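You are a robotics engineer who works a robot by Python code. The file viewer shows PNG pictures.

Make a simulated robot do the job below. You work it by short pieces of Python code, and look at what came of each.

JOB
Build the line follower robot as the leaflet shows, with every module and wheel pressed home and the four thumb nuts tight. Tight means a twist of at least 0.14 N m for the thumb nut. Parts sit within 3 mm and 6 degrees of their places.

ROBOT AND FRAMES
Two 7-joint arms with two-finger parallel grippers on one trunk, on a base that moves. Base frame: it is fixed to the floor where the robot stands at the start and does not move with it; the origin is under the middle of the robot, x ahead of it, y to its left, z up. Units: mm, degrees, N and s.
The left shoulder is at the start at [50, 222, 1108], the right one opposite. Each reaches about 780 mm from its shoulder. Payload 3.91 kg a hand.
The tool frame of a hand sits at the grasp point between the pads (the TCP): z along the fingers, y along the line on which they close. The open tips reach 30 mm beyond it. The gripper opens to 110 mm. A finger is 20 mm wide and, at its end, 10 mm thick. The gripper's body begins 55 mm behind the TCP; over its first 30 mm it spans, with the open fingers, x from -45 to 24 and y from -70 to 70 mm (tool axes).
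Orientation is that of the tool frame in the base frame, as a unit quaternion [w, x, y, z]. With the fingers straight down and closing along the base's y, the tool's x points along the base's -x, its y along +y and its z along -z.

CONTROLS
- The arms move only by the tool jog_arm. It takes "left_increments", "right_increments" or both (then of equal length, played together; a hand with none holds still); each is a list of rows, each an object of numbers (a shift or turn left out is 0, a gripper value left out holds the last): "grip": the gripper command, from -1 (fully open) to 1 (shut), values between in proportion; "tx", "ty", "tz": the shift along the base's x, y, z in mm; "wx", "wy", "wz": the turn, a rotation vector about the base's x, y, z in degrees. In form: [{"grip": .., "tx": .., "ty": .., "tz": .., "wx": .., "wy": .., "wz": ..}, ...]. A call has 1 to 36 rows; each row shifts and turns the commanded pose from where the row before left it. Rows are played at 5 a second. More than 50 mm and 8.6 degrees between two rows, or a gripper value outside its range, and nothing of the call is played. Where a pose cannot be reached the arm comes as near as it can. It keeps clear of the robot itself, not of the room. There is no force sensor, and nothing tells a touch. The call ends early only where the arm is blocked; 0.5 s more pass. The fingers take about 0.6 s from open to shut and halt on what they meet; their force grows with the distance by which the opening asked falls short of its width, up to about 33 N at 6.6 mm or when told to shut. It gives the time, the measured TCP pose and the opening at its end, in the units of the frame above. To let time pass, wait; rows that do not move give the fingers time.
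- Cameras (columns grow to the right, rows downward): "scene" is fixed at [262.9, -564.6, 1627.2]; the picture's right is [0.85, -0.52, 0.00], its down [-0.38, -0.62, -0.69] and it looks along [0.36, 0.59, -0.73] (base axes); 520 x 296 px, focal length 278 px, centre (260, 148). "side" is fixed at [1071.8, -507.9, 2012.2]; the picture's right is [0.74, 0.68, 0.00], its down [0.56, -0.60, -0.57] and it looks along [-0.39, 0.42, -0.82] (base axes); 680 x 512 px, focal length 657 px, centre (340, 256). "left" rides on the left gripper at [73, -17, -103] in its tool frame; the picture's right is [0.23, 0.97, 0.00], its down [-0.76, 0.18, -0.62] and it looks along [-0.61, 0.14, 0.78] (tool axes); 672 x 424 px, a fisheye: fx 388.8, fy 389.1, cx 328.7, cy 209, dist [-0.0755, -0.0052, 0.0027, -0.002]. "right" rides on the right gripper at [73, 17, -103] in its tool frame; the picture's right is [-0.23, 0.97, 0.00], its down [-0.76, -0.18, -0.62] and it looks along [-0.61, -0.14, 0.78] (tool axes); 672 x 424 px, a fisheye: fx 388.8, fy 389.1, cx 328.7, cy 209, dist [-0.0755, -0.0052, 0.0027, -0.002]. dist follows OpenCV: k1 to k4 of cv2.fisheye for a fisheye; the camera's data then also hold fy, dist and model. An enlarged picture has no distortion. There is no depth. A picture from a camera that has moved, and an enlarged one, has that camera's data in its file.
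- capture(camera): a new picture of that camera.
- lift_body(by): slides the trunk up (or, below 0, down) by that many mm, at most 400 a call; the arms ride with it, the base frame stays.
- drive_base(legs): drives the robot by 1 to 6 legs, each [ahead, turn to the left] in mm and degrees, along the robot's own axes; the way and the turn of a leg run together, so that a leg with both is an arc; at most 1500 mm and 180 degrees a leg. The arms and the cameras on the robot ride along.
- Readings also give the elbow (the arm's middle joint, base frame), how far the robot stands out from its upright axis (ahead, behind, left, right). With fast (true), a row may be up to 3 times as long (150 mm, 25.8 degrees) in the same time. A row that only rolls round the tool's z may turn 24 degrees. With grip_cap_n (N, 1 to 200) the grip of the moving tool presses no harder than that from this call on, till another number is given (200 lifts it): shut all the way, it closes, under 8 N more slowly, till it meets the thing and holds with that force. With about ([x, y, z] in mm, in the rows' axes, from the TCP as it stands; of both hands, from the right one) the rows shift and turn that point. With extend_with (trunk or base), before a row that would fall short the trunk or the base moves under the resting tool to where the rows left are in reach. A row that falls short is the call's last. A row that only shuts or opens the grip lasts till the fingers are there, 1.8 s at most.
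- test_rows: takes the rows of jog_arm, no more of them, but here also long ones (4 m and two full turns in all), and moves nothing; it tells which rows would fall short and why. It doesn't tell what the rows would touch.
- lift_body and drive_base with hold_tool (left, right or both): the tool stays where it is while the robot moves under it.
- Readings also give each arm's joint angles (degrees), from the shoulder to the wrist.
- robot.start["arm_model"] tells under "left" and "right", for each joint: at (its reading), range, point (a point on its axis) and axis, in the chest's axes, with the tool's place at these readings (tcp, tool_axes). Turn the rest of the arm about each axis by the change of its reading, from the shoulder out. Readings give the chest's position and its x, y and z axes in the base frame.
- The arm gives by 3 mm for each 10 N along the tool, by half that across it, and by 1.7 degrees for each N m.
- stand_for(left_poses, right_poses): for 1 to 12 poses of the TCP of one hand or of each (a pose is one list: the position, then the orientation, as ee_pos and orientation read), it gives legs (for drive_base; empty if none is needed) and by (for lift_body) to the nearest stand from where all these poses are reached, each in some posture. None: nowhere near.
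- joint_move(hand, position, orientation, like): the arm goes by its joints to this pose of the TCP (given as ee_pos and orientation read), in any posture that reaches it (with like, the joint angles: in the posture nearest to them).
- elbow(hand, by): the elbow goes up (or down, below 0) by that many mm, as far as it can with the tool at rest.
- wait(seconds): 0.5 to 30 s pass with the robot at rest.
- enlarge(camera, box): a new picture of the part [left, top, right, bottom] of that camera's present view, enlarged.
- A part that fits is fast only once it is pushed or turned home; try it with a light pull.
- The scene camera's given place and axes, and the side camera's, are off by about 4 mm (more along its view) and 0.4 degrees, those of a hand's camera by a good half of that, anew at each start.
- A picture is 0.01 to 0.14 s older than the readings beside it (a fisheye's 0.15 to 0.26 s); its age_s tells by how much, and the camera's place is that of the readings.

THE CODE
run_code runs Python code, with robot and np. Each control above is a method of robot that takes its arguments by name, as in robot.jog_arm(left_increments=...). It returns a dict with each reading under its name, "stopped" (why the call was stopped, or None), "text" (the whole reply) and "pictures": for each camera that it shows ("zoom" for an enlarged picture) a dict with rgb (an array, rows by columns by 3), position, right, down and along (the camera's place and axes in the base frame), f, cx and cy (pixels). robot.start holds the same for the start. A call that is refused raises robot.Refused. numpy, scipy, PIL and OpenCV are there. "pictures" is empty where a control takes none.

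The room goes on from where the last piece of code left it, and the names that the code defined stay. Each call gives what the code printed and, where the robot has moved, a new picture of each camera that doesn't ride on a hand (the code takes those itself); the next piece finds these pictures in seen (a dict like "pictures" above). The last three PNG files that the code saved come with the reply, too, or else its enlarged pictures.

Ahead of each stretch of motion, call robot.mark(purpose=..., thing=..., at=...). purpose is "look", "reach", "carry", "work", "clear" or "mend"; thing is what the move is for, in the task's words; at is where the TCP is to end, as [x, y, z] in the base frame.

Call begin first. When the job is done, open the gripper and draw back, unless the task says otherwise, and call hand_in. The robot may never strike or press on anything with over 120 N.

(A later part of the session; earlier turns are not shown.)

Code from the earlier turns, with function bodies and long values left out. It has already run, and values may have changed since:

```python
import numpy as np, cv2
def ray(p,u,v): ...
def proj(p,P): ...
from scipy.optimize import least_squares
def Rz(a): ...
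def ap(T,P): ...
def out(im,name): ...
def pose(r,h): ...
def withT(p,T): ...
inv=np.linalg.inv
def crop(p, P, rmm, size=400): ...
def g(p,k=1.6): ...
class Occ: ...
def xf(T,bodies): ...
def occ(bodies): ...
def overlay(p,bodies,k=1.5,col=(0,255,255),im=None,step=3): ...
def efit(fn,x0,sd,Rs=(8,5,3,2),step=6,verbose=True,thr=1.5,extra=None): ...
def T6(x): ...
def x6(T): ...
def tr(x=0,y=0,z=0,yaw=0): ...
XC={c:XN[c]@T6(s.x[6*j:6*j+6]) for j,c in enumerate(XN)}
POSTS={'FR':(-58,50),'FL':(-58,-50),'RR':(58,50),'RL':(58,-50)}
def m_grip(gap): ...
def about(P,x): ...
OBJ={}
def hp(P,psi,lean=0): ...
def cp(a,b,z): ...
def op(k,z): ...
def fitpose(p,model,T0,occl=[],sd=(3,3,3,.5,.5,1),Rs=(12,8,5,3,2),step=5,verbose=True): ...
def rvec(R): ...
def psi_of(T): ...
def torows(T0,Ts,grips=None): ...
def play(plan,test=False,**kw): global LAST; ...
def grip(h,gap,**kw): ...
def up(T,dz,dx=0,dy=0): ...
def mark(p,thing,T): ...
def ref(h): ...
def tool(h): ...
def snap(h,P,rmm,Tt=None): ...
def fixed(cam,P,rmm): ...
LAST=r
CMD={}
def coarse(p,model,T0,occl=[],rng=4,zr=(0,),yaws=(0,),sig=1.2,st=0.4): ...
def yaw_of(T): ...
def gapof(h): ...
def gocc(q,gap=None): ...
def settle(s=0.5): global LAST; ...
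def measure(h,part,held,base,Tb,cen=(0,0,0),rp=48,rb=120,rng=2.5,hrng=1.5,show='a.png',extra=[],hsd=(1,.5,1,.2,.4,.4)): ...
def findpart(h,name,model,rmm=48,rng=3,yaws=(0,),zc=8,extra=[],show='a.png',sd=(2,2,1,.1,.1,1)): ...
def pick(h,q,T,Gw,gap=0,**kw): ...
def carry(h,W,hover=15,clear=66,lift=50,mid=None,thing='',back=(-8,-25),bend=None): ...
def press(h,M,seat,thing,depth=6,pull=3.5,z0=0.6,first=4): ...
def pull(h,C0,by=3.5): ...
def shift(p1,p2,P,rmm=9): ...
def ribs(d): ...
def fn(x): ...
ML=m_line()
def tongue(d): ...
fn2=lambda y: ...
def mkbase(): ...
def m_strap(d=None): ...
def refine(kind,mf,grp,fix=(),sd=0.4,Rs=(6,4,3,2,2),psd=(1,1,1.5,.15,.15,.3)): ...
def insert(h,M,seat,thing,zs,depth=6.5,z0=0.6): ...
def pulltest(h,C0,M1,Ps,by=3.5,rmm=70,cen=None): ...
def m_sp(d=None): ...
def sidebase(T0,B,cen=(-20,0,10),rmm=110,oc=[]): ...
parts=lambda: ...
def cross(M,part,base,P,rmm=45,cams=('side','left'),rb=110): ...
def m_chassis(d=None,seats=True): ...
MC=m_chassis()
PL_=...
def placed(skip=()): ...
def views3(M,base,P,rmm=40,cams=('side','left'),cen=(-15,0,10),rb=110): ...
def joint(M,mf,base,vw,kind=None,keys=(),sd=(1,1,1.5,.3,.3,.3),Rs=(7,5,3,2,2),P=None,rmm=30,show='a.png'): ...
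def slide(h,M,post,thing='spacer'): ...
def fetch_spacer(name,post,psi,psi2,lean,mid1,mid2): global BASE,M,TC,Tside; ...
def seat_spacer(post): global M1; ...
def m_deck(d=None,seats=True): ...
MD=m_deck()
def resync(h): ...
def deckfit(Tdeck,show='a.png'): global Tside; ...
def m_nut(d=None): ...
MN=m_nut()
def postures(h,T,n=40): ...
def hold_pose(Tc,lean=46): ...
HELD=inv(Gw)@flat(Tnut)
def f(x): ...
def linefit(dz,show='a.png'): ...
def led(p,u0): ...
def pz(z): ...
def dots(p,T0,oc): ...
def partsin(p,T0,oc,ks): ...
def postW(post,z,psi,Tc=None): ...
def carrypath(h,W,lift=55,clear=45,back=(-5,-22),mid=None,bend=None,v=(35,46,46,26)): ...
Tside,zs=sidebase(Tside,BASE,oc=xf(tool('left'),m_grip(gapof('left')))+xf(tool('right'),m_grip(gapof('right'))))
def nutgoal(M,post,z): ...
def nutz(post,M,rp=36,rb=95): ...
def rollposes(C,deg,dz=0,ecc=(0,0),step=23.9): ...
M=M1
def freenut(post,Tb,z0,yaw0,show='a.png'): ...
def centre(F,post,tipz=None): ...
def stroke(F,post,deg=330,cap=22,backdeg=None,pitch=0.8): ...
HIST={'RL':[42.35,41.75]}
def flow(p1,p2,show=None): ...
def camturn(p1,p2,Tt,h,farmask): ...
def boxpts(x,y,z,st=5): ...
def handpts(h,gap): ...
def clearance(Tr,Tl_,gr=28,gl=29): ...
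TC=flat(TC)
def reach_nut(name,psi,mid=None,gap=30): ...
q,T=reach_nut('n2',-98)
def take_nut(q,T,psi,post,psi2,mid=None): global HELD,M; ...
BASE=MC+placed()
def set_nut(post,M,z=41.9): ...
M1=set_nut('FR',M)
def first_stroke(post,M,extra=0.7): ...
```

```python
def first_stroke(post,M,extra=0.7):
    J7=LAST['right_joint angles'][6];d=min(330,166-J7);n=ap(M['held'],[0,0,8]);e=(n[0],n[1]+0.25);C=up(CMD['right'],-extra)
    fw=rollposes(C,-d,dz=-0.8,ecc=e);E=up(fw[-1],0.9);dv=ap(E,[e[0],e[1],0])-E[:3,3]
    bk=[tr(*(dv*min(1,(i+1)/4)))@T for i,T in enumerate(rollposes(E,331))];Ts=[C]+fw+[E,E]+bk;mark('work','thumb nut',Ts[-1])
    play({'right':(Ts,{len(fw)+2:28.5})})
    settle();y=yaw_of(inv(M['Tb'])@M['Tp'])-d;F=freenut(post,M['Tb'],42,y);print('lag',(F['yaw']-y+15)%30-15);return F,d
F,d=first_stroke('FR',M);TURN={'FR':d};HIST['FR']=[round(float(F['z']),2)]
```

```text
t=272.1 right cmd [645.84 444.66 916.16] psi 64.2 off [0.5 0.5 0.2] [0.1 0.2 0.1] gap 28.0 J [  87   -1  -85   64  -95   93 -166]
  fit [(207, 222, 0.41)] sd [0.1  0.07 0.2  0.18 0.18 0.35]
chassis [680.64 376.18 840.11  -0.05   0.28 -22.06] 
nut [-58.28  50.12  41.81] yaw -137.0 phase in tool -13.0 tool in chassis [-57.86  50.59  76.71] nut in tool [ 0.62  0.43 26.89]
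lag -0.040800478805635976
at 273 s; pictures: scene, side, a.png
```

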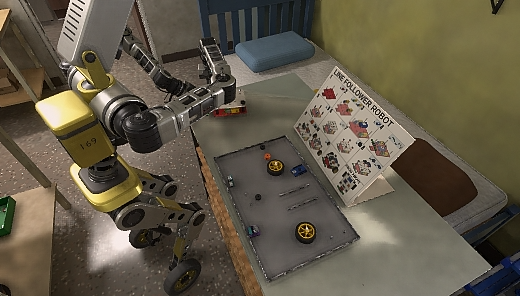

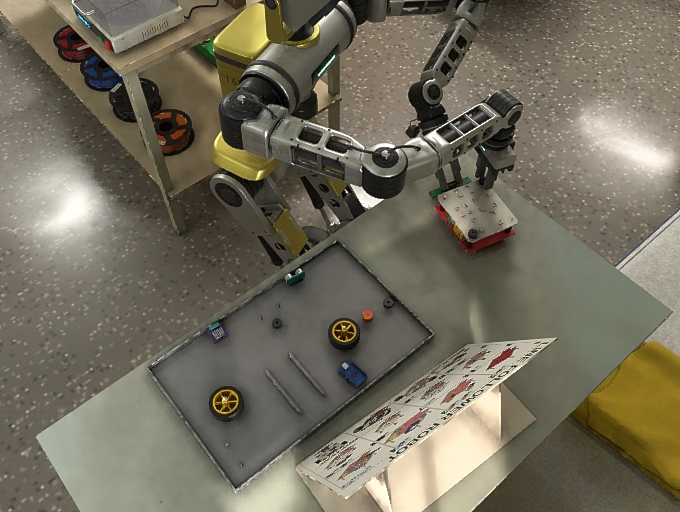

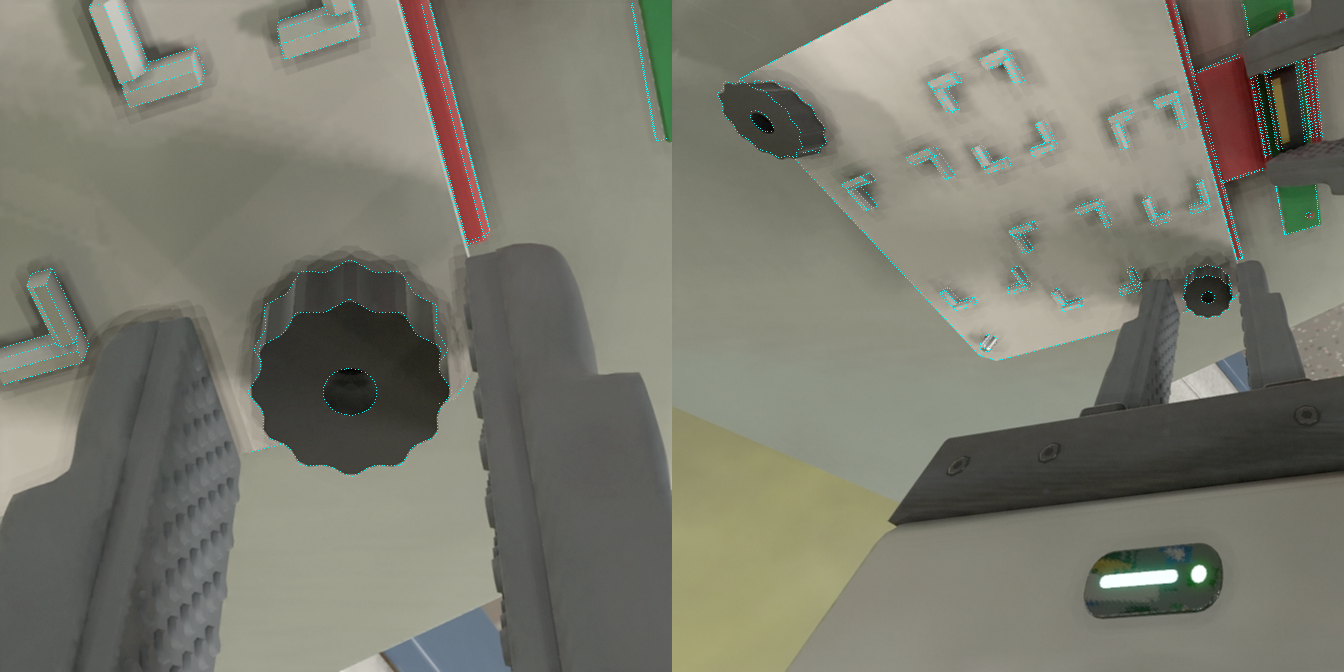

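```python
def strokes(post,F,n):
    for k in range(n):
        C,J7=centre(F,post);d=min(330,167-J7);y0=F['yaw']
        stroke(F,post,d,cap=200,backdeg=329.5);F=freenut(post,F['Tb'],F['z']-0.72,F['yaw']-d);HIST[post].append(round(float(F['z']),2));TURN[post]+=d
        lag=(F['yaw']-(y0-d)+15)%30-15;print('lag %.1f'%lag,HIST[post],TURN[post])
        if abs(lag)>4: break
    return F
F=strokes('FR',F,2)
```

```text
J7 from -167 to 163
 t=279.8 right cmd [644.96 444.41 915.78] psi 65.7 off [-0.4  1.4  0.3] [0.  0.2 0.2] gap 28.1 J [  87   -1  -86   64  -94   93 -167]
  fit [(215, 224, 0.37)] sd [0.11 0.04 0.2  0.18 0.17 0.34]
chassis [679.86 375.46 839.58  -0.09   0.25 -22.31] 
nut [-58.29  50.12  41.09] yaw -105.6 phase in tool -13.6 tool in chassis [-58.8   51.01  75.82] nut in tool [ 0.89 -0.53 26.72]
lag 1.3 [41.81, 41.09] 658.8
J7 from -168 to 162
 t=287.4 right cmd [644.85 443.48 915.88] psi 66.6 off [0.4 0.2 1. ] [ 0.3 -0.1 -0. ] gap 28.0 J [  87    0  -85   65  -95   93 -168]
  fit [(216, 227, 0.38)] sd [0.1  0.07 0.2  0.18 0.17 0.33]
chassis [680.13 374.19 839.74  -0.08   0.23 -22.34] 
nut [-58.27  50.1   40.39] yaw -74.9 phase in tool -13.7 tool in chassis [-58.24  50.21  77.21] nut in tool [ 0.25  0.1  28.82]
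lag 0.7 [41.81, 41.09, 40.39] 988.8
at 288 s; pictures: scene, side, a.png
```

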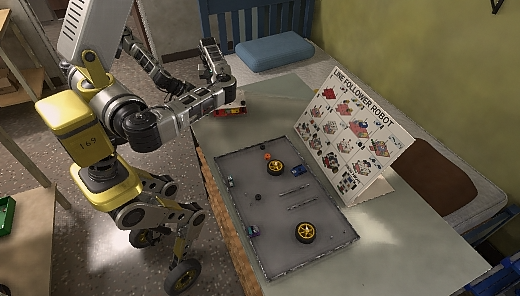

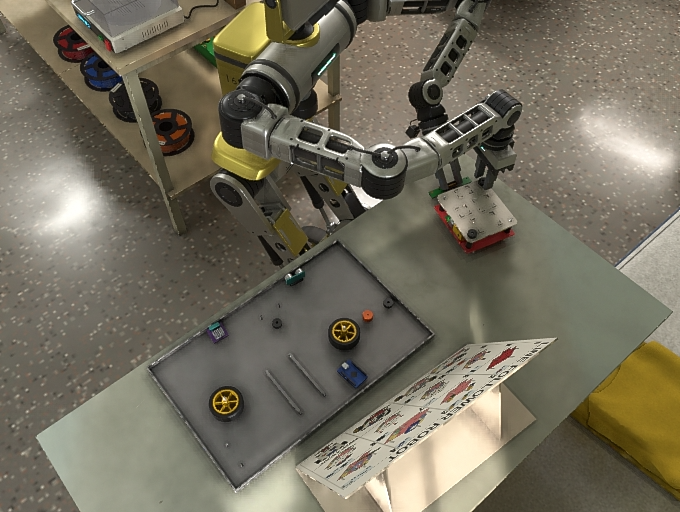

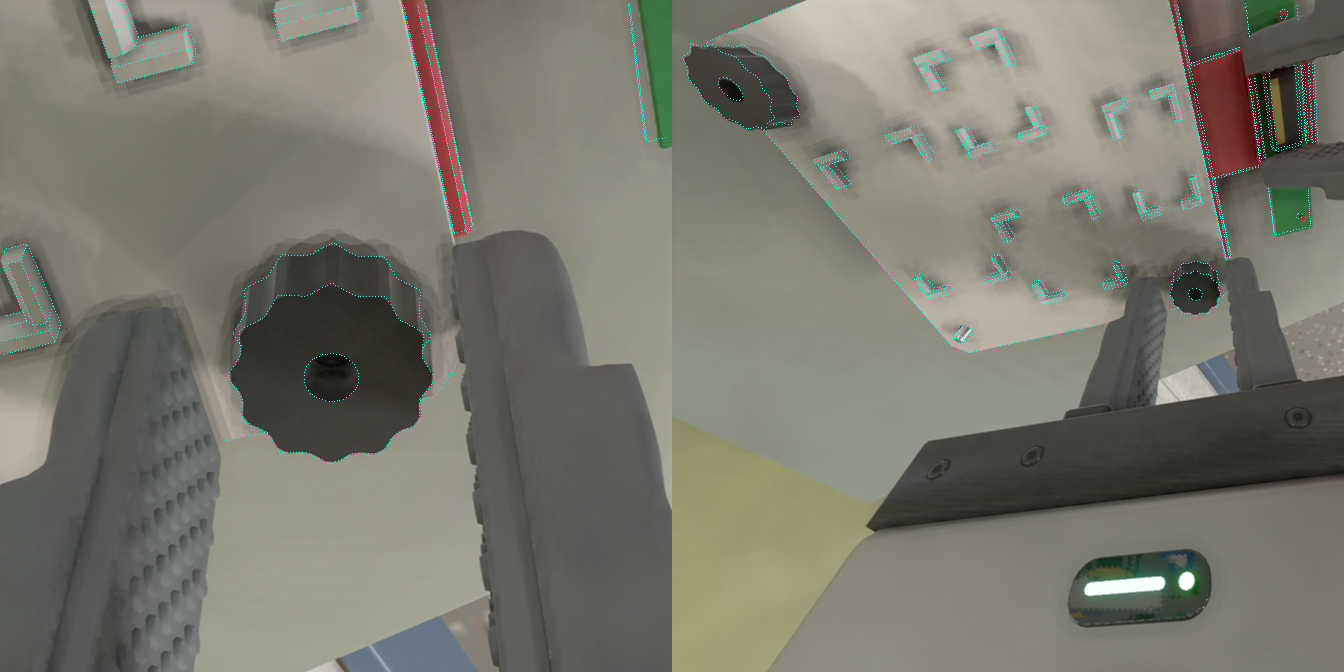

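```python
F=strokes('FR',F,1)
def finish(post,F,first=190,step=50):
    """last stroke: turn in parts till the pads slip"""
    C,J7=centre(F,post,tipz=44.9);y=F['yaw'];left_=169-J7;d=min(first,left_);Ts=[C,C]+rollposes(C,-d,dz=-0.8*d/360*.6);gr_={1:0}
    while True:
        mark('work','thumb nut',Ts[-1]);r=play({'right':(Ts,gr_)});w0=rvec(pose(r,'right')[:3,:3]@CMD['right'][:3,:3].T)[2];settle();left_-=d
        F=freenut(post,F['Tb'],F['z']-0.8*d/360,y-d);lag=(F['yaw']-(y-d)+10)%30-10;TURN[post]+=d-lag;y=F['yaw']
        print('turned',TURN[post],'lag %.1f'%lag,'wrist lag %.2f'%w0)
        if abs(lag)>4 or left_<12: return F,lag
        d=min(step,left_);Ts=rollposes(CMD['right'],-d,step=17);gr_=None
if abs((F['yaw']+74.9+330+15)%30-15)<4: F,lag=finish('FR',F)
```

```text
J7 from -169 to 161
 t=295.0 right cmd [644.43 443.39 914.58] psi 67.4 off [1.  0.5 2.9] [0.  0.2 0.4] gap 28.5 J [  87    0  -86   65  -94   93 -169]
  fit [(218, 225, 0.42)] sd [0.07 0.1  0.2  0.18 0.18 0.34]
chassis [680.31 375.13 840.84  -0.14   0.25 -22.46] 
nut [-58.27  50.12  39.65] yaw -44.3 phase in tool -14.3 tool in chassis [-58.73  50.02  75.76] nut in tool [-0.05 -0.44 28.11]
lag 0.6 [41.81, 41.09, 40.39, 39.65] 1318.8
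Traceback (most recent call last):
  File "code139", line 11, in <module>
    if abs((F['yaw']+74.9+330+15)%30-15)<4: F,lag=finish('FR',F)
                                                  ~~~~~~^^^^^^^^
  File "code139", line 6, in finish
    mark('work','thumb nut',Ts[-1]);r=play({'right':(Ts,gr_)});w0=rvec(pose(r,'right')[:3,:3]@CMD['right'][:3,:3].T)[2];settle();left_-=d
                                      ~~~~^^^^^^^^^^^^^^^^^^^^
Refused: row 1 steps farther than a row can; nothing moved
at 295 s; pictures: scene, side, a.png
```

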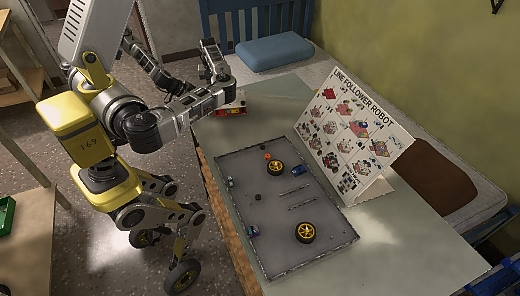

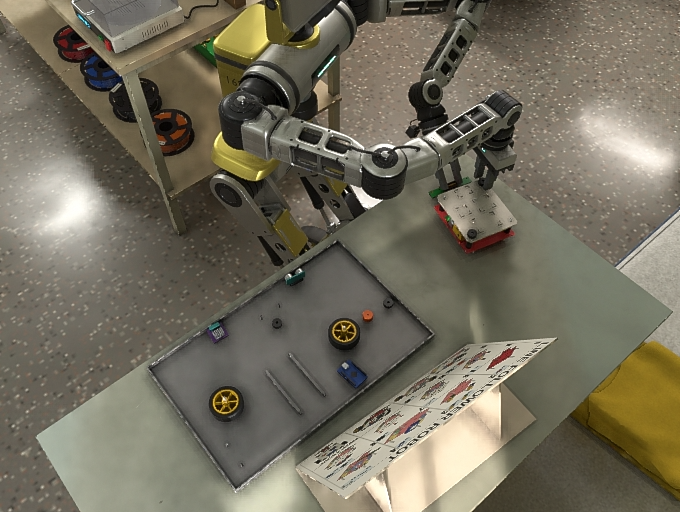

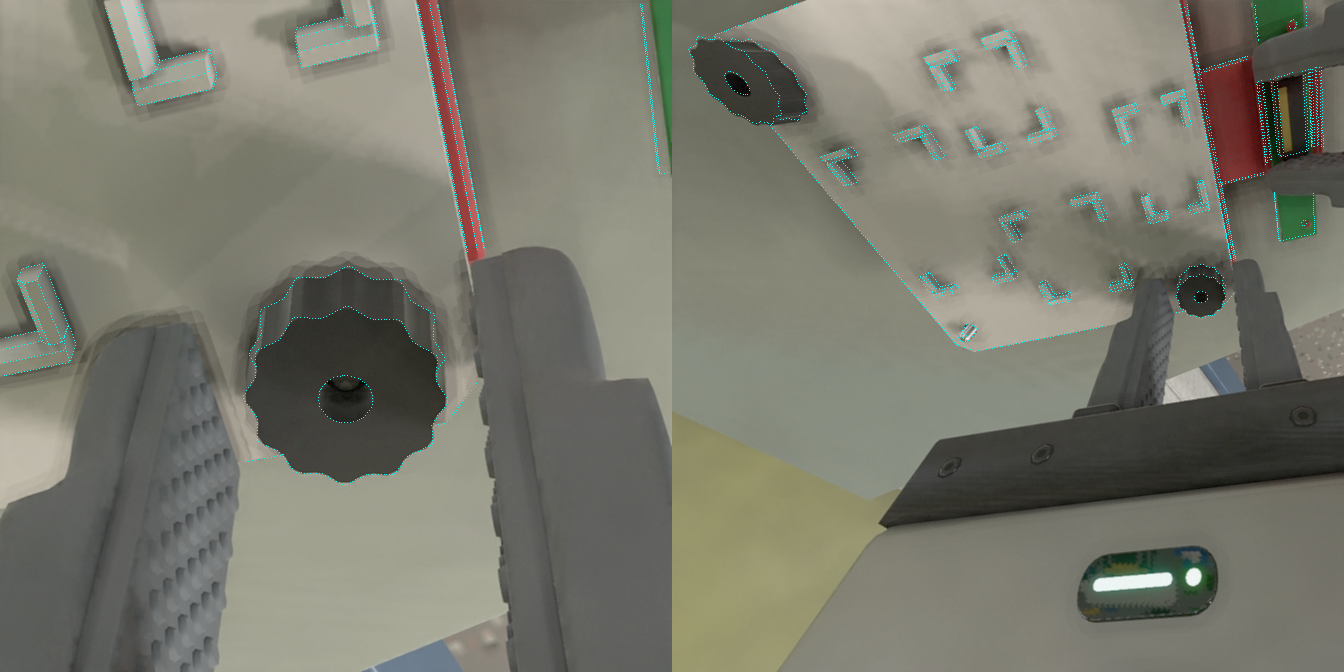

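```python
def centre(F,post,tipz=None):
    Tt=F['Tt'];n=ap(inv(Tt)@F['Tp'],[0,0,8]);ph=(yaw_of(F['Tp'])-psi_of(Tt))%30-15
    J7=LAST['right_joint angles'][6];ph=min(ph,J7+168.5)
    tipz=max(45.0,F['z']+3.6) if tipz is None else tipz
    d=Tt[:3,:3]@[n[0],n[1]+0.25,0];d[2]=tipz+31.3-(inv(F['Tb'])@Tt)[2,3]
    if abs(ph)>8 and np.linalg.norm(d)>0.95: ph=np.sign(ph)*8
    C=CMD['right'].copy();C[:3,:3]=Rz(ph)@C[:3,:3];C[:3,3]+=d;return C,J7-ph
F,lag=finish('FR',F,first=140,step=50)
```

```text
t=298.2 right cmd [644.62 443.36 914.84] psi -72.8 off [2.4 0.1 1.3] [-0.1 -0.1 -0. ] gap 19.3 J [  84   -1  -80   64 -100   96  -29]
  fit [(158, 167, 0.44)] sd [0.07 0.11 0.22 0.18 0.18 0.42]
chassis [681.   375.68 840.37   0.15   0.02 -22.44] 
nut [-57.95  50.07  39.36] yaw 175.9 phase in tool -13.8 tool in chassis [-57.91  50.26  75.54] nut in tool [-0.03 -0.16 28.18]
turned 1458.5722071931975 lag 0.2 wrist lag -0.00
 t=299.9 right cmd [644.62 443.36 914.84] psi -122.8 off [0.9 0.6 1.7] [-0.2  0.1  0.4] gap 20.0 J [  83   -1  -79   64 -102   97   20]
  fit [(163, 171, 0.68)] sd [0.06 0.13 0.23 0.18 0.19 0.5 ]
chassis [678.16 374.14 840.46   0.83  -0.   -22.78] 
nut [-58.05  50.13  38.17] yaw 136.7 phase in tool -3.7 tool in chassis [-57.42  52.75  75.36] nut in tool [-2.2  -0.31 29.23]
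turned 1497.794038348433 lag 10.8 wrist lag 0.39
at 300 s; pictures: scene, side, a.png
```

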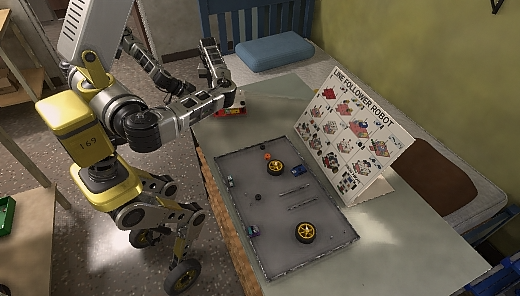

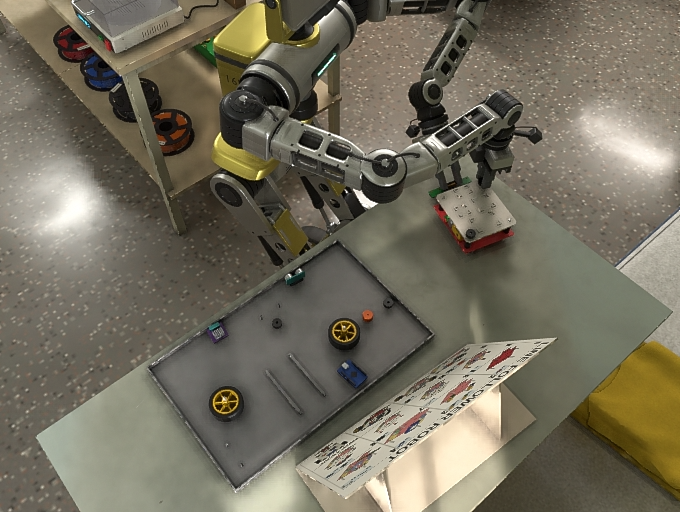

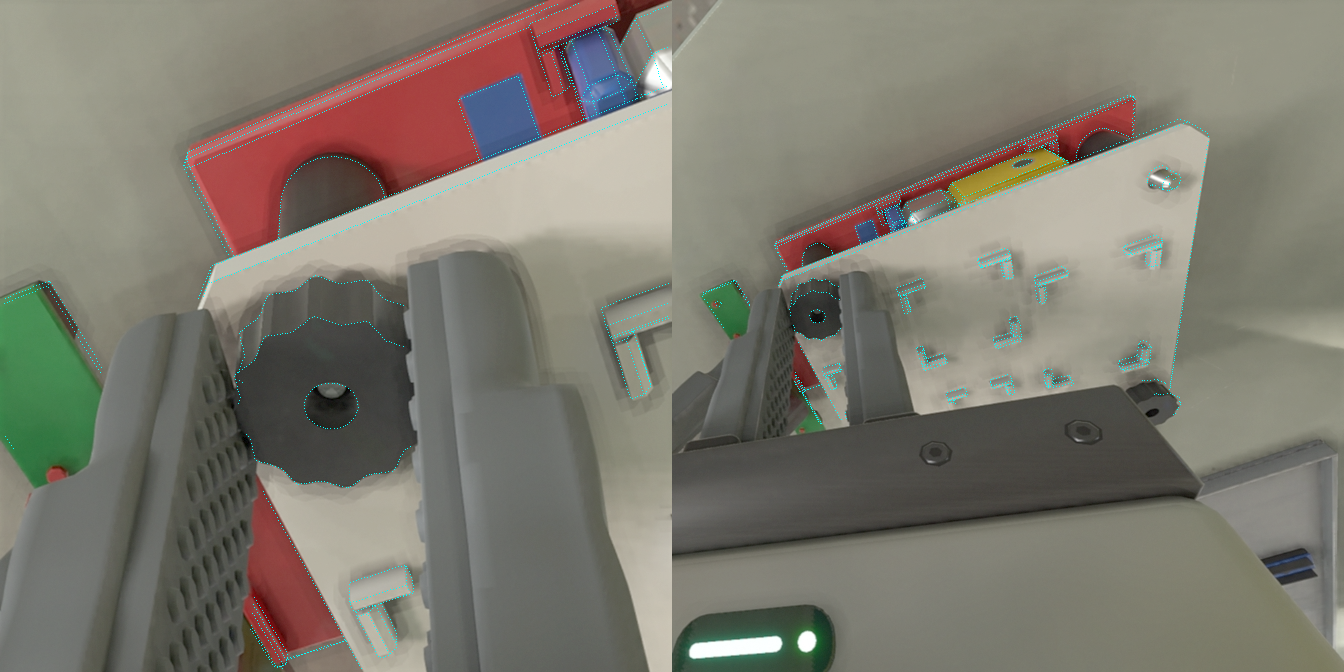

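```python
def springback(post,F,gap=30):
    w=lambda:rvec(pose(LAST,'right')[:3,:3]@CMD['right'][:3,:3].T)[2]
    w1=w();j1=LAST['right_joint angles'][6];p1=ref('right');Tt=tool('right');mark('clear','thumb nut',CMD['right']);grip('right',gap);settle();p2=ref('right')
    # turn of the hand from the fixed surroundings (points on the table plane, shift of the hand fitted too)
    U,V=flow(p1,p2);b=withT(p1,Tt@XC['right']);A=ray(b,U[:,0],U[:,1]);P=b['position']+A*((822-b['position'][2])/np.minimum(A[:,2],-0.15))[:,None]
    Pd=b['position']+A*((F['Tb'][2,3]+30-b['position'][2])/np.minimum(A[:,2],-0.15))[:,None];L=ap(inv(F['Tb']),Pd)
    k=((np.abs(L[:,0]+25)>135)|(np.abs(L[:,1])>110))&(np.linalg.norm(U-V,axis=1)>0.4)&(np.linalg.norm(U-V,axis=1)<9)
    print('wrist turn by readings %.2f (J7 %.1f->%.1f) => %.2f N m'%(w()-w1,j1,LAST['right_joint angles'][6],(w1-w())/1.7),'far points',k.sum())
    if k.sum()>8:
        f=lambda x:np.r_[(proj(withT(p1,about(Tt[:3,3],x)@Tt@XC['right']),P[k])-V[k]).ravel(),x[:3]*0.5,x[3:5]*4]
        x=least_squares(f,np.zeros(6),loss='cauchy',f_scale=0.3).x;print('by picture',np.round(x,2))
    flow(p1,p2,'b.png')
springback('FR',F);F3=freenut('FR',F['Tb'],38.6,F['yaw'])
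```

```text
t=301.7 right cmd [644.62 443.36 914.84] psi -122.8 off [0.7 0.8 1.8] [-0.2  0.1  0.2] gap 29.6 J [  83   -1  -79   64 -102   97   20]
wrist turn by readings -0.16 (J7 20.5->20.5) => 0.09 N m far points 129
by picture [-0.08  0.11  0.06  0.04  0.02 -0.07]
  fit [(216, 227, 0.66)] sd [0.06 0.11 0.21 0.18 0.18 0.38]
chassis [678.91 375.55 839.92   0.9    0.1  -22.48] 
nut [-58.19  50.2   38.07] yaw 137.0 phase in tool -3.0 tool in chassis [-57.5   51.59  75.75] nut in tool [-0.97 -0.64 29.7 ]
at 302 s; pictures: scene, side, b.png, a.png
```

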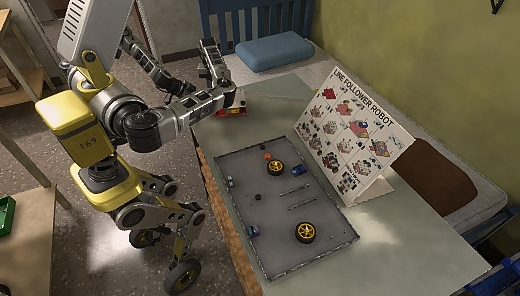

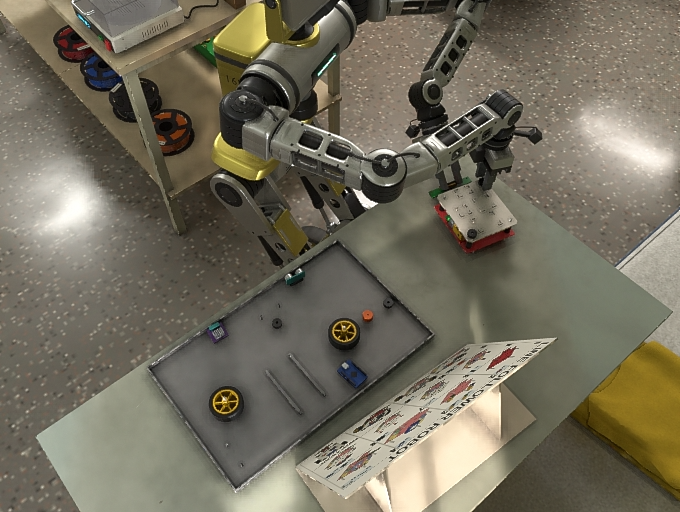

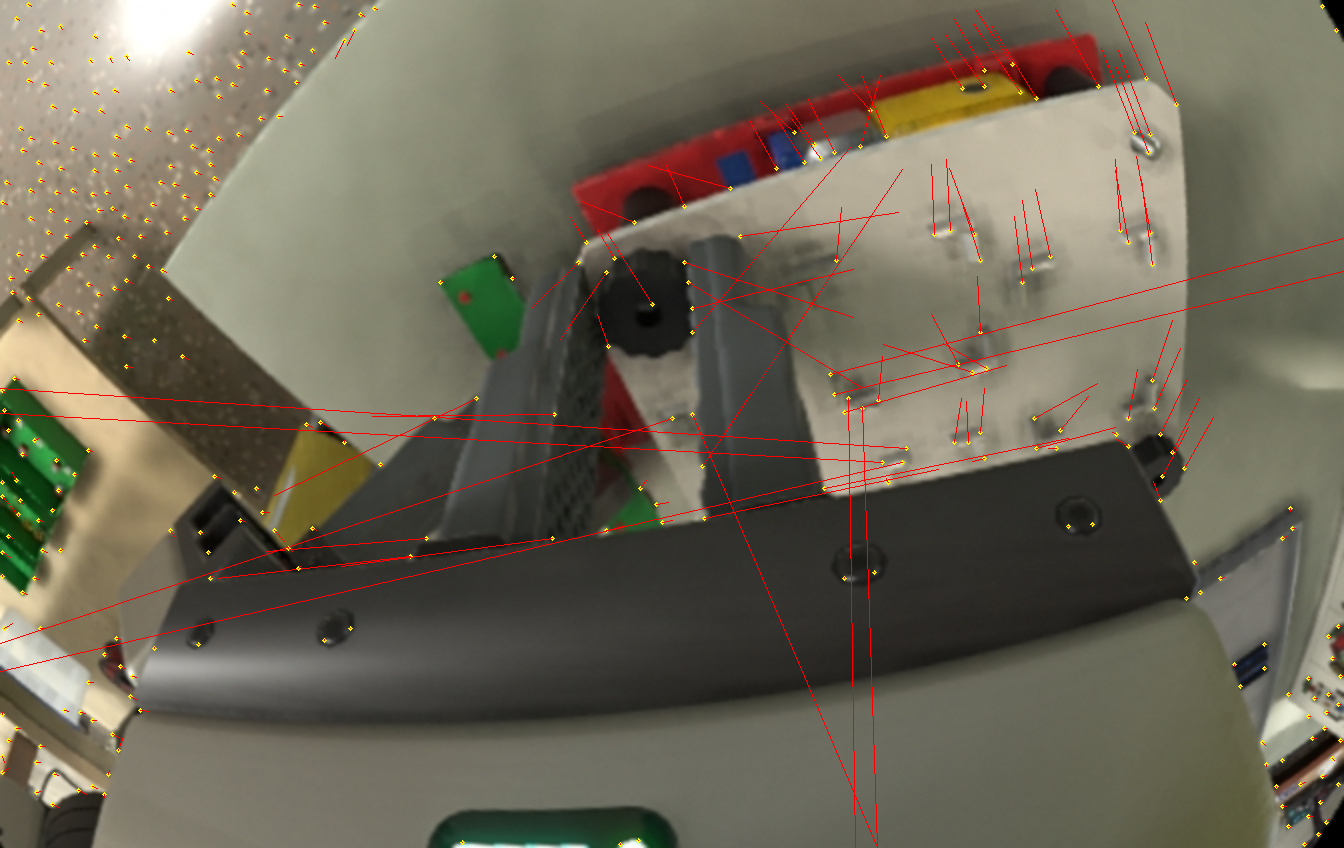

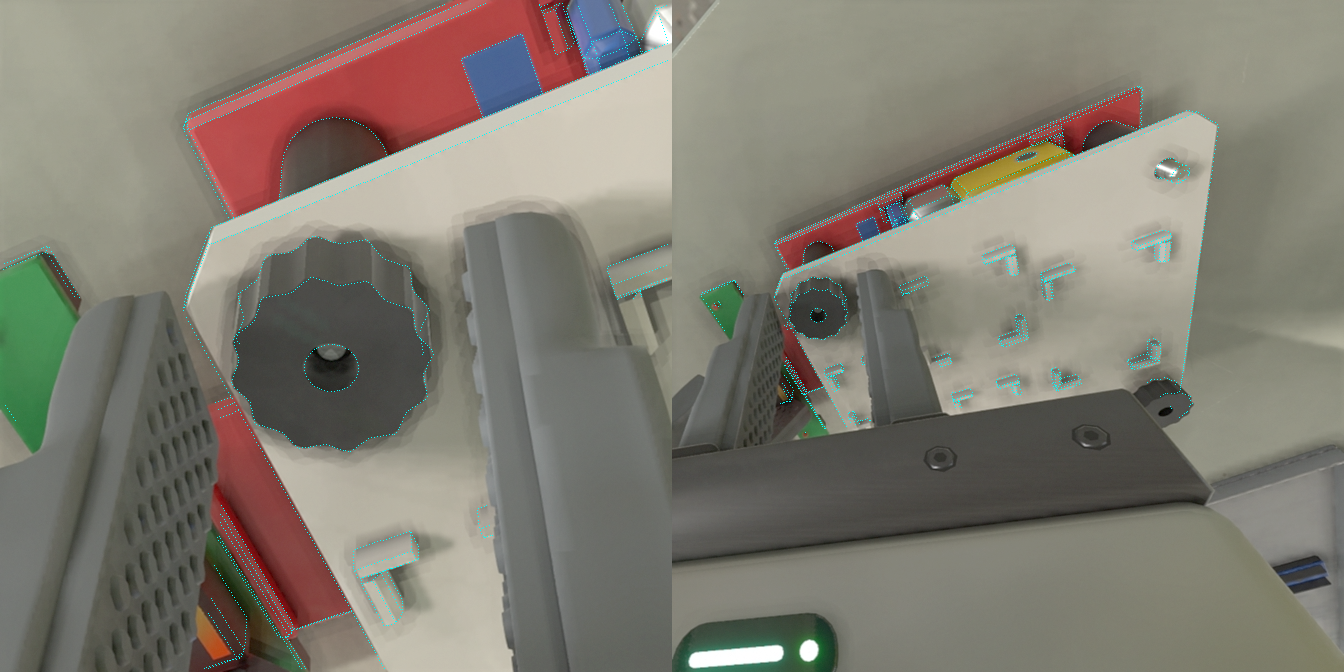

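```python
def final_twist(post,F,deg=30):
    a_,b_=POSTS[post];line=yaw_of(F['Tb'])+np.degrees(np.arctan2(b_,a_+107));y0=F['yaw']
    Tt=F['Tt'];n=ap(inv(Tt)@F['Tp'],[0,0,8]);d=Tt[:3,:3]@[n[0],n[1]+0.25,0];d[2]=F['z']+6.0+31.3-(inv(F['Tb'])@Tt)[2,3];d[2]=np.clip(d[2],-.5,1)
    Cs=tr(*d)@CMD['right'];ps=psi_of(Cs);want=(line+deg/2-ps+90)%180-90;ph=(yaw_of(F['Tp'])-psi_of(Tt))%30-15;dpsi=ph+30*np.round((want-ph)/30)
    J7=LAST['right_joint angles'][6]-dpsi;print('dpsi',dpsi,'J7',J7);assert -170<J7<170-deg
    pre=[Cs]+rollposes(Cs,dpsi);C1=pre[-1];Ts=pre+[C1,C1]+rollposes(C1,-deg,step=10)
    mark('work','thumb nut',Ts[-1]);r=play({'right':(Ts,{len(pre)+1:0})});settle()
    F2=freenut(post,F['Tb'],F['z'],y0-10);print('nut turned',F2['yaw']-y0);return F2
F=final_twist('FR',F3)
```

```text
dpsi -18.008017268220044 J7 38.508017268220044
 t=304.4 right cmd [643.77 442.75 914.45] psi -170.8 off [ 0.6 -0.3  3. ] [-0.   0.1  0.5] gap 19.0 J [  81   -1  -77   65 -104   98   69]
  fit [(159, 169, 0.61)] sd [0.07 0.11 0.23 0.18 0.19 0.47]
chassis [679.   374.07 841.59   0.83   0.18 -23.12] 
nut [-58.06  50.31  37.02] yaw 136.0 phase in tool 13.3 tool in chassis [-58.79  50.21  74.48] nut in tool [ 0.76 -0.13 29.46]
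nut turned -0.9289358826284513
at 305 s; pictures: scene, side, a.png
```

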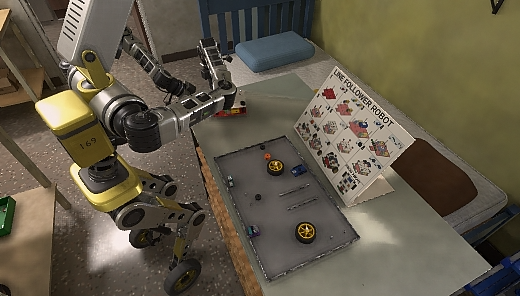

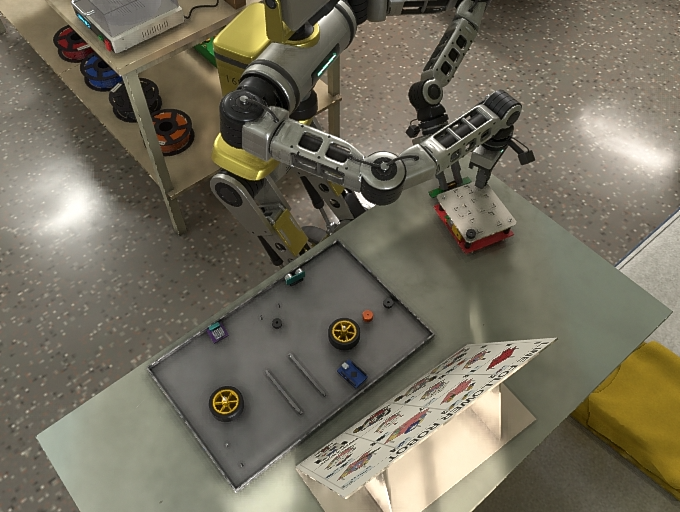

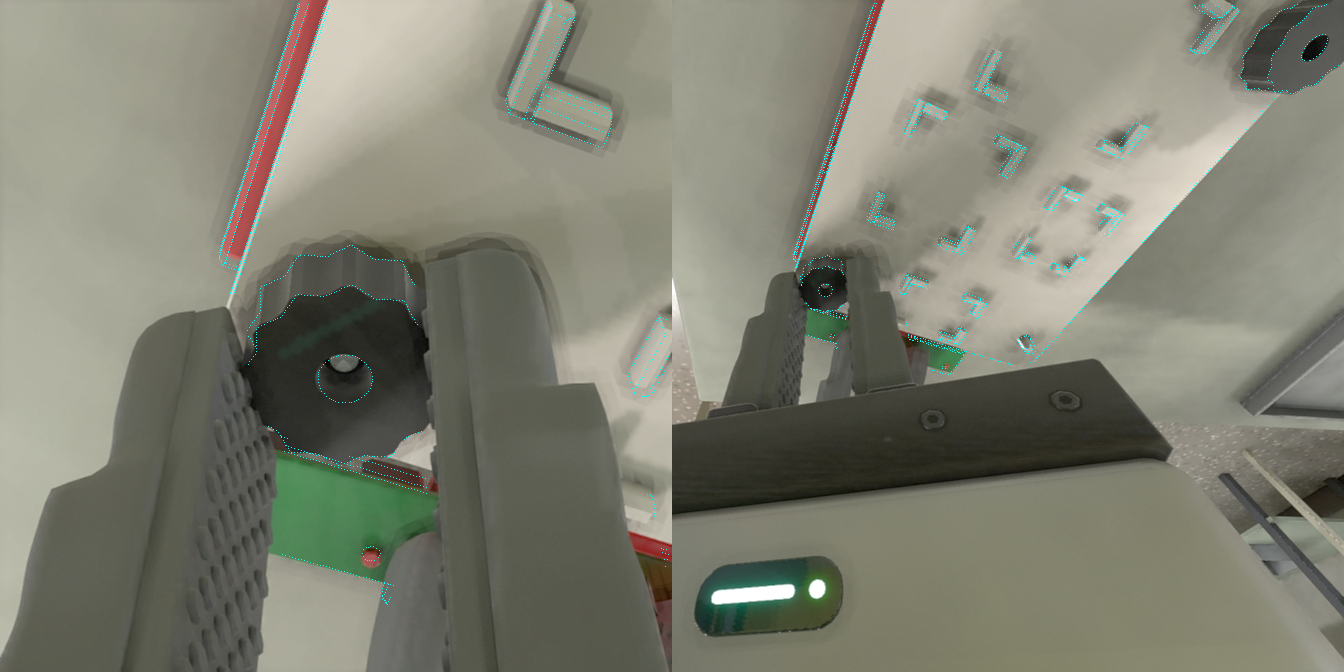

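```python
springback('FR',F);F3=freenut('FR',F['Tb'],38,F['yaw'],show=None)
```

```text
t=305.5 right cmd [643.77 442.75 914.45] psi -170.8 off [ 0.7 -0.3  3.1] [-0.   0.1 -0.1] gap 30.3 J [  81   -1  -77   65 -104   98   69]
wrist turn by readings -0.58 (J7 68.6->69.1) => 0.34 N m far points 93
by picture [ 0.1   0.42  0.14 -0.02 -0.03 -0.46]
  fit [(209, 223, 0.51)] sd [0.07 0.11 0.21 0.18 0.18 0.36]
chassis [679.49 374.98 841.01   0.44   0.1  -22.68] 
nut [-58.08  50.26  38.59] yaw 136.7 phase in tool 14.9 tool in chassis [-58.51  49.44  75.36] nut in tool [ 0.86 -0.71 28.76]
at 306 s; pictures: scene, side, b.png
```

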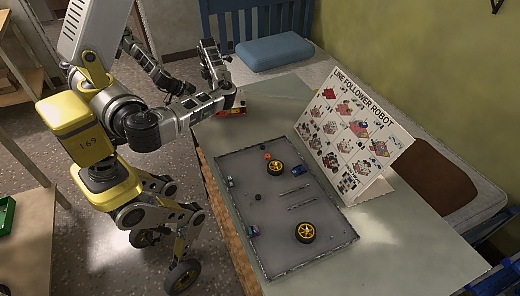

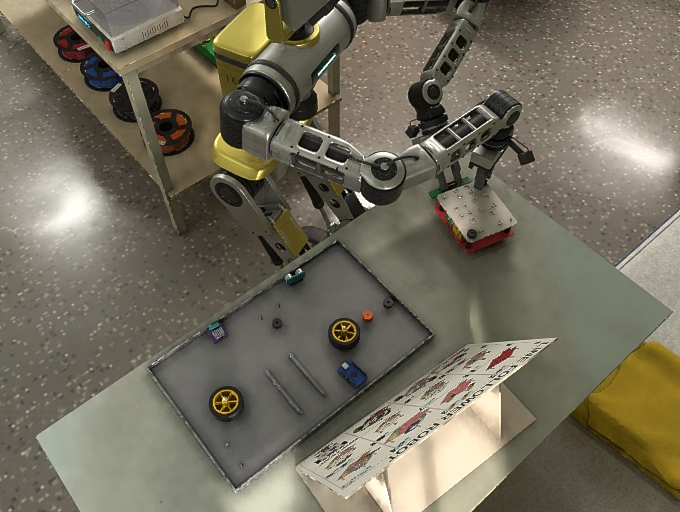

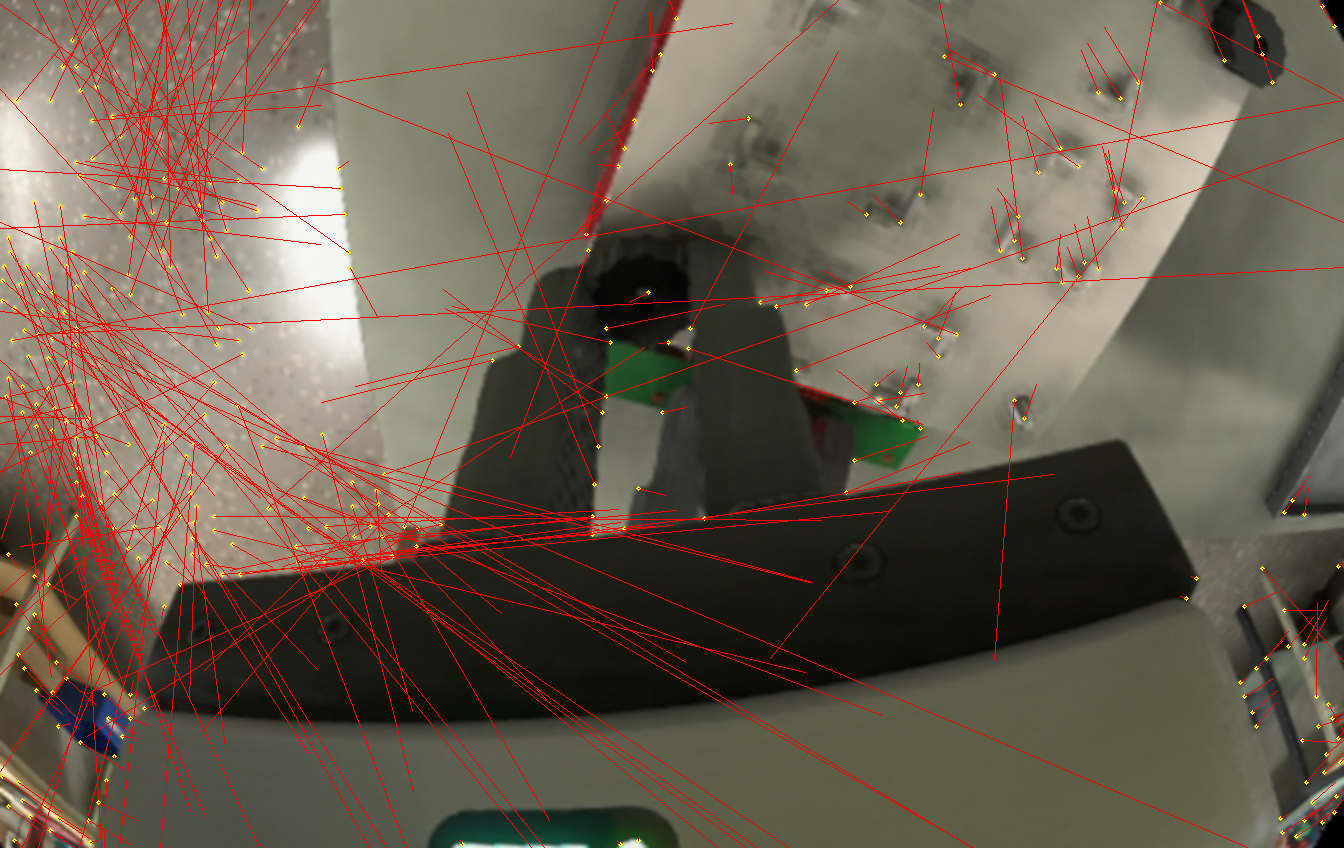

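```python
PL_['nFR']=[tr(-58,50,38.6,F3['yaw']),MN];BASE=MC+placed()
def sidenut(name):
    z=fixed('side',op(name,8),58);T=coarse(z,MN,OBJ[name],[],1.2,(0,),yaws=np.arange(-15,15,3));T=fitpose(z,MN,T,[],sd=(1,1,.01,.01,.01,3),Rs=(3,2,2));print(name,x6(T));OBJ[name]=T;return T
def flutepsi(T,want): return want+((yaw_of(T)-want)%30-15)
Tn=sidenut('n1');psi=flutepsi(Tn,-92);print(psi);assert -116<psi<-80
q,T=reach_nut('n1',psi)
```

```text
fit [(102, 105, 0.31)] sd [0.09 0.09 0.01 0.01 0.01 0.91]
n1 [675.08  80.84 823.61   0.     0.    -7.96]
-82.96369912402217
 t=309.6 right cmd [675.08  80.84 888.41] psi -83.0 off [ 0.7 -2.9  2.5] [ 0.1 -0.2  0.2] gap 30.3 J [ 76  64 -78 105 -96  91 -43]
  fit [(232, 255, 0.39)] sd [0.03 0.16 0.34 0.1  0.1  0.32]
n1 [673.18  79.92 824.42  -0.    -0.    -7.77] was [675.08  80.84 823.61   0.     0.    -7.96] phase 15.189184725714554
at 310 s; pictures: scene, side, a.png
```

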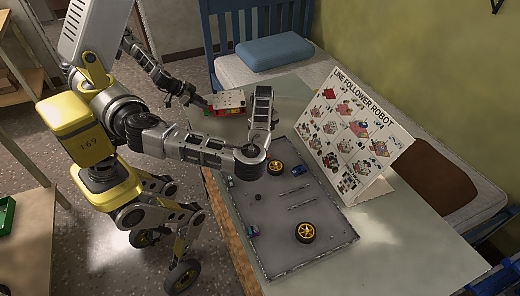

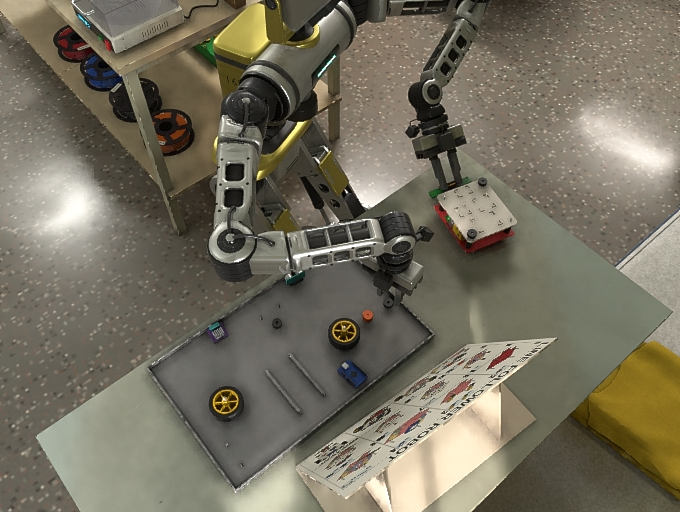

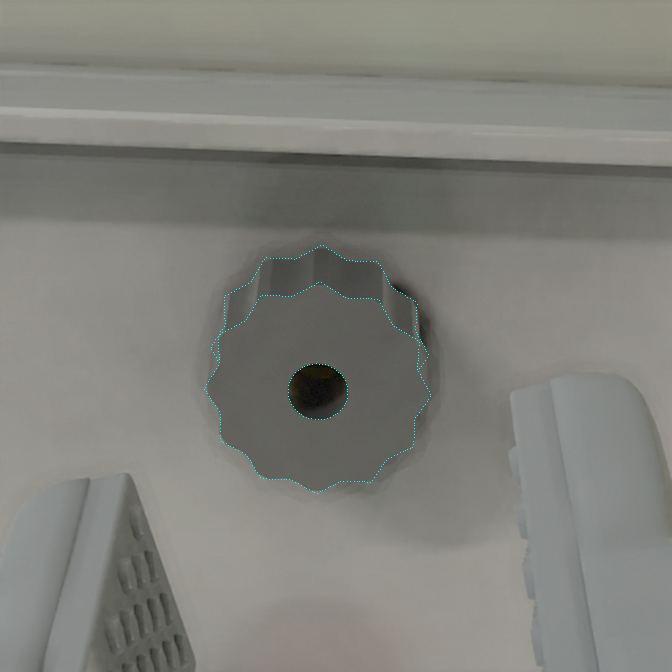

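```python
Tside,zs=sidebase(Tside,BASE,oc=xf(tool('left'),m_grip(gapof('left'))));TC=up(Tside,-0.3,-0.8,-0.6)
take_nut(q,T,psi,'RR',38)
```

```text
fit [(1626, 1974, 0.97)] sd [0.06 0.07 0.01 0.02 0.02 0.06]
side [681.4  376.25 840.53   0.    -0.   -20.86]
 t=311.6 right cmd [672.78  82.48 859.  ] psi -83.1 off [ 1.4 -1.8  3.2] [ 0.1 -0.4  0.3] gap 19.3 J [ 74  63 -81 104 -99  86 -42]
every row is in reach
 t=315.9 right cmd [752.6  401.72 931.83] psi 38.0 off [-0.4  2.4  2.1] [ 0.3 -0.3  0. ] gap 19.3 J [  89   -4  -82   36  -97   93 -164]
  fit [(151, 154, 0.43)] sd [0.08 0.22 0.36 0.33 0.38 0.45]
  fit [(471, 510, 0.62), (140, 330, 0.59)] sd [0.1  0.09 0.21 0.13 0.13 0.07]
base [680.34 375.77 839.57  -0.01   0.06 -21.81] part in tool [ -1.03  -0.08  37.19  -0.33   0.04 -75.47] 
part in base [ 57.1   53.2   57.55   0.34  -0.27 135.25]
every row is in reach
at 316 s; pictures: scene, side, a.png
```

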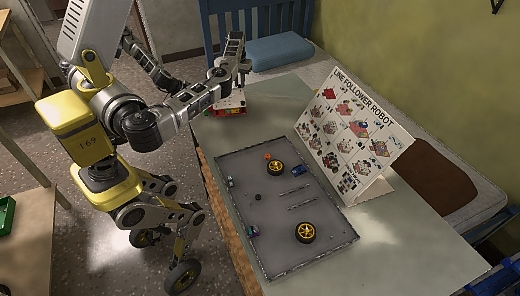

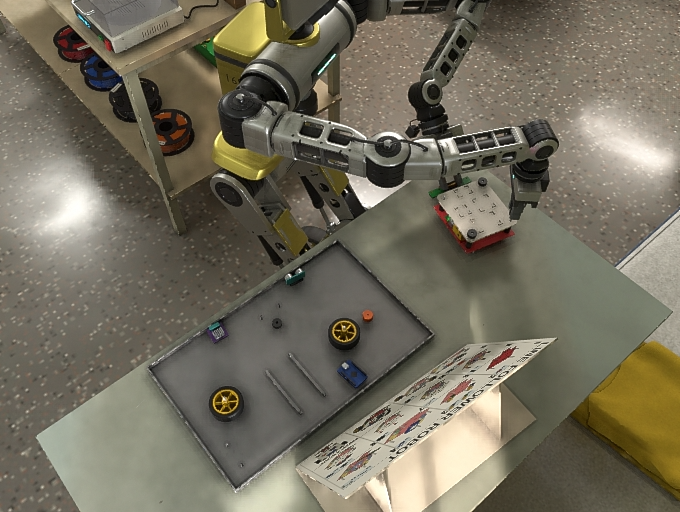

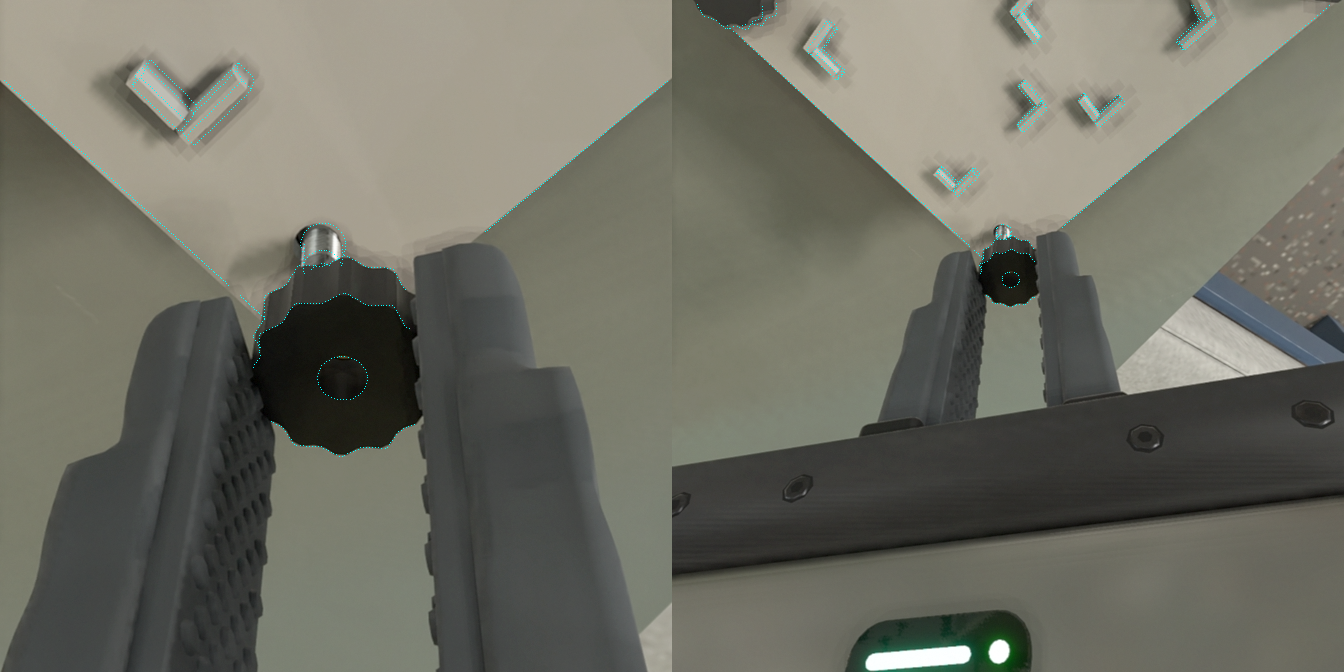

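```python
og=xf(tool('left'),m_grip(gapof('left')))+xf(tool('right'),m_grip(gapof('right')))
zs=fixed('side',ap(Tside,[-20,0,20]),110);zs2=fixed('side',ap(Tside,[45,-30,30]),58)
T0=coarse(zs,BASE,Tside,og,3,(0,),yaws=np.arange(-2.5,0.1,.5))
LOW=MC+placed([k for k in PL_ if k in('deck','line')]);Dk=PL_['deck'][0]
def fn(x):
    B=xf(T0@T6(x[:6]),LOW+xf(Dk@tr(*x[6:10]),MD)+occ(xf(PL_['line'][0],ML)))+og;return [(zs,B),(zs2,B)]
x=efit(fn,np.zeros(10),[1,1,.3,.3,.3,.5,.4,.4,.1,.3],Rs=(4,3,2,2));Tside=T0@T6(x[:6]);print(x6(Tside),x[6:])
out(np.hstack([overlay(*v) for v in fn(x)]),'a.png')
M['part']=MN;vw=views3(M,BASE,[58,50,55],cams=('side',));joint(M,lambda d:MN,BASE,vw,sd=(1,1,1.5,.3,.3,.5),P=[58,50,50],rmm=22,show='b.png')
```

```text
fit [(1384, 1464, 0.28), (1738, 1801, 0.25)] sd [0.15 0.14 0.25 0.05 0.05 0.04 0.08 0.07 0.1  0.05]
[681.04 375.05 840.6    0.01  -0.42 -22.37] [-0.03 -0.33 -0.   -0.03]
  fit [(251, 257, 0.4), (17, 25, 0.82)] sd [0.05 0.14 0.23 0.22 0.25 0.28]
change [ 0.01 -0.17 -0.32  0.04 -0.1  -0.02] part in base [ 57.22  53.33  57.23   0.48  -0.27 135.23] in tool [-1.2  -0.11 37.51]
at 316 s; pictures: a.png, b.png
```

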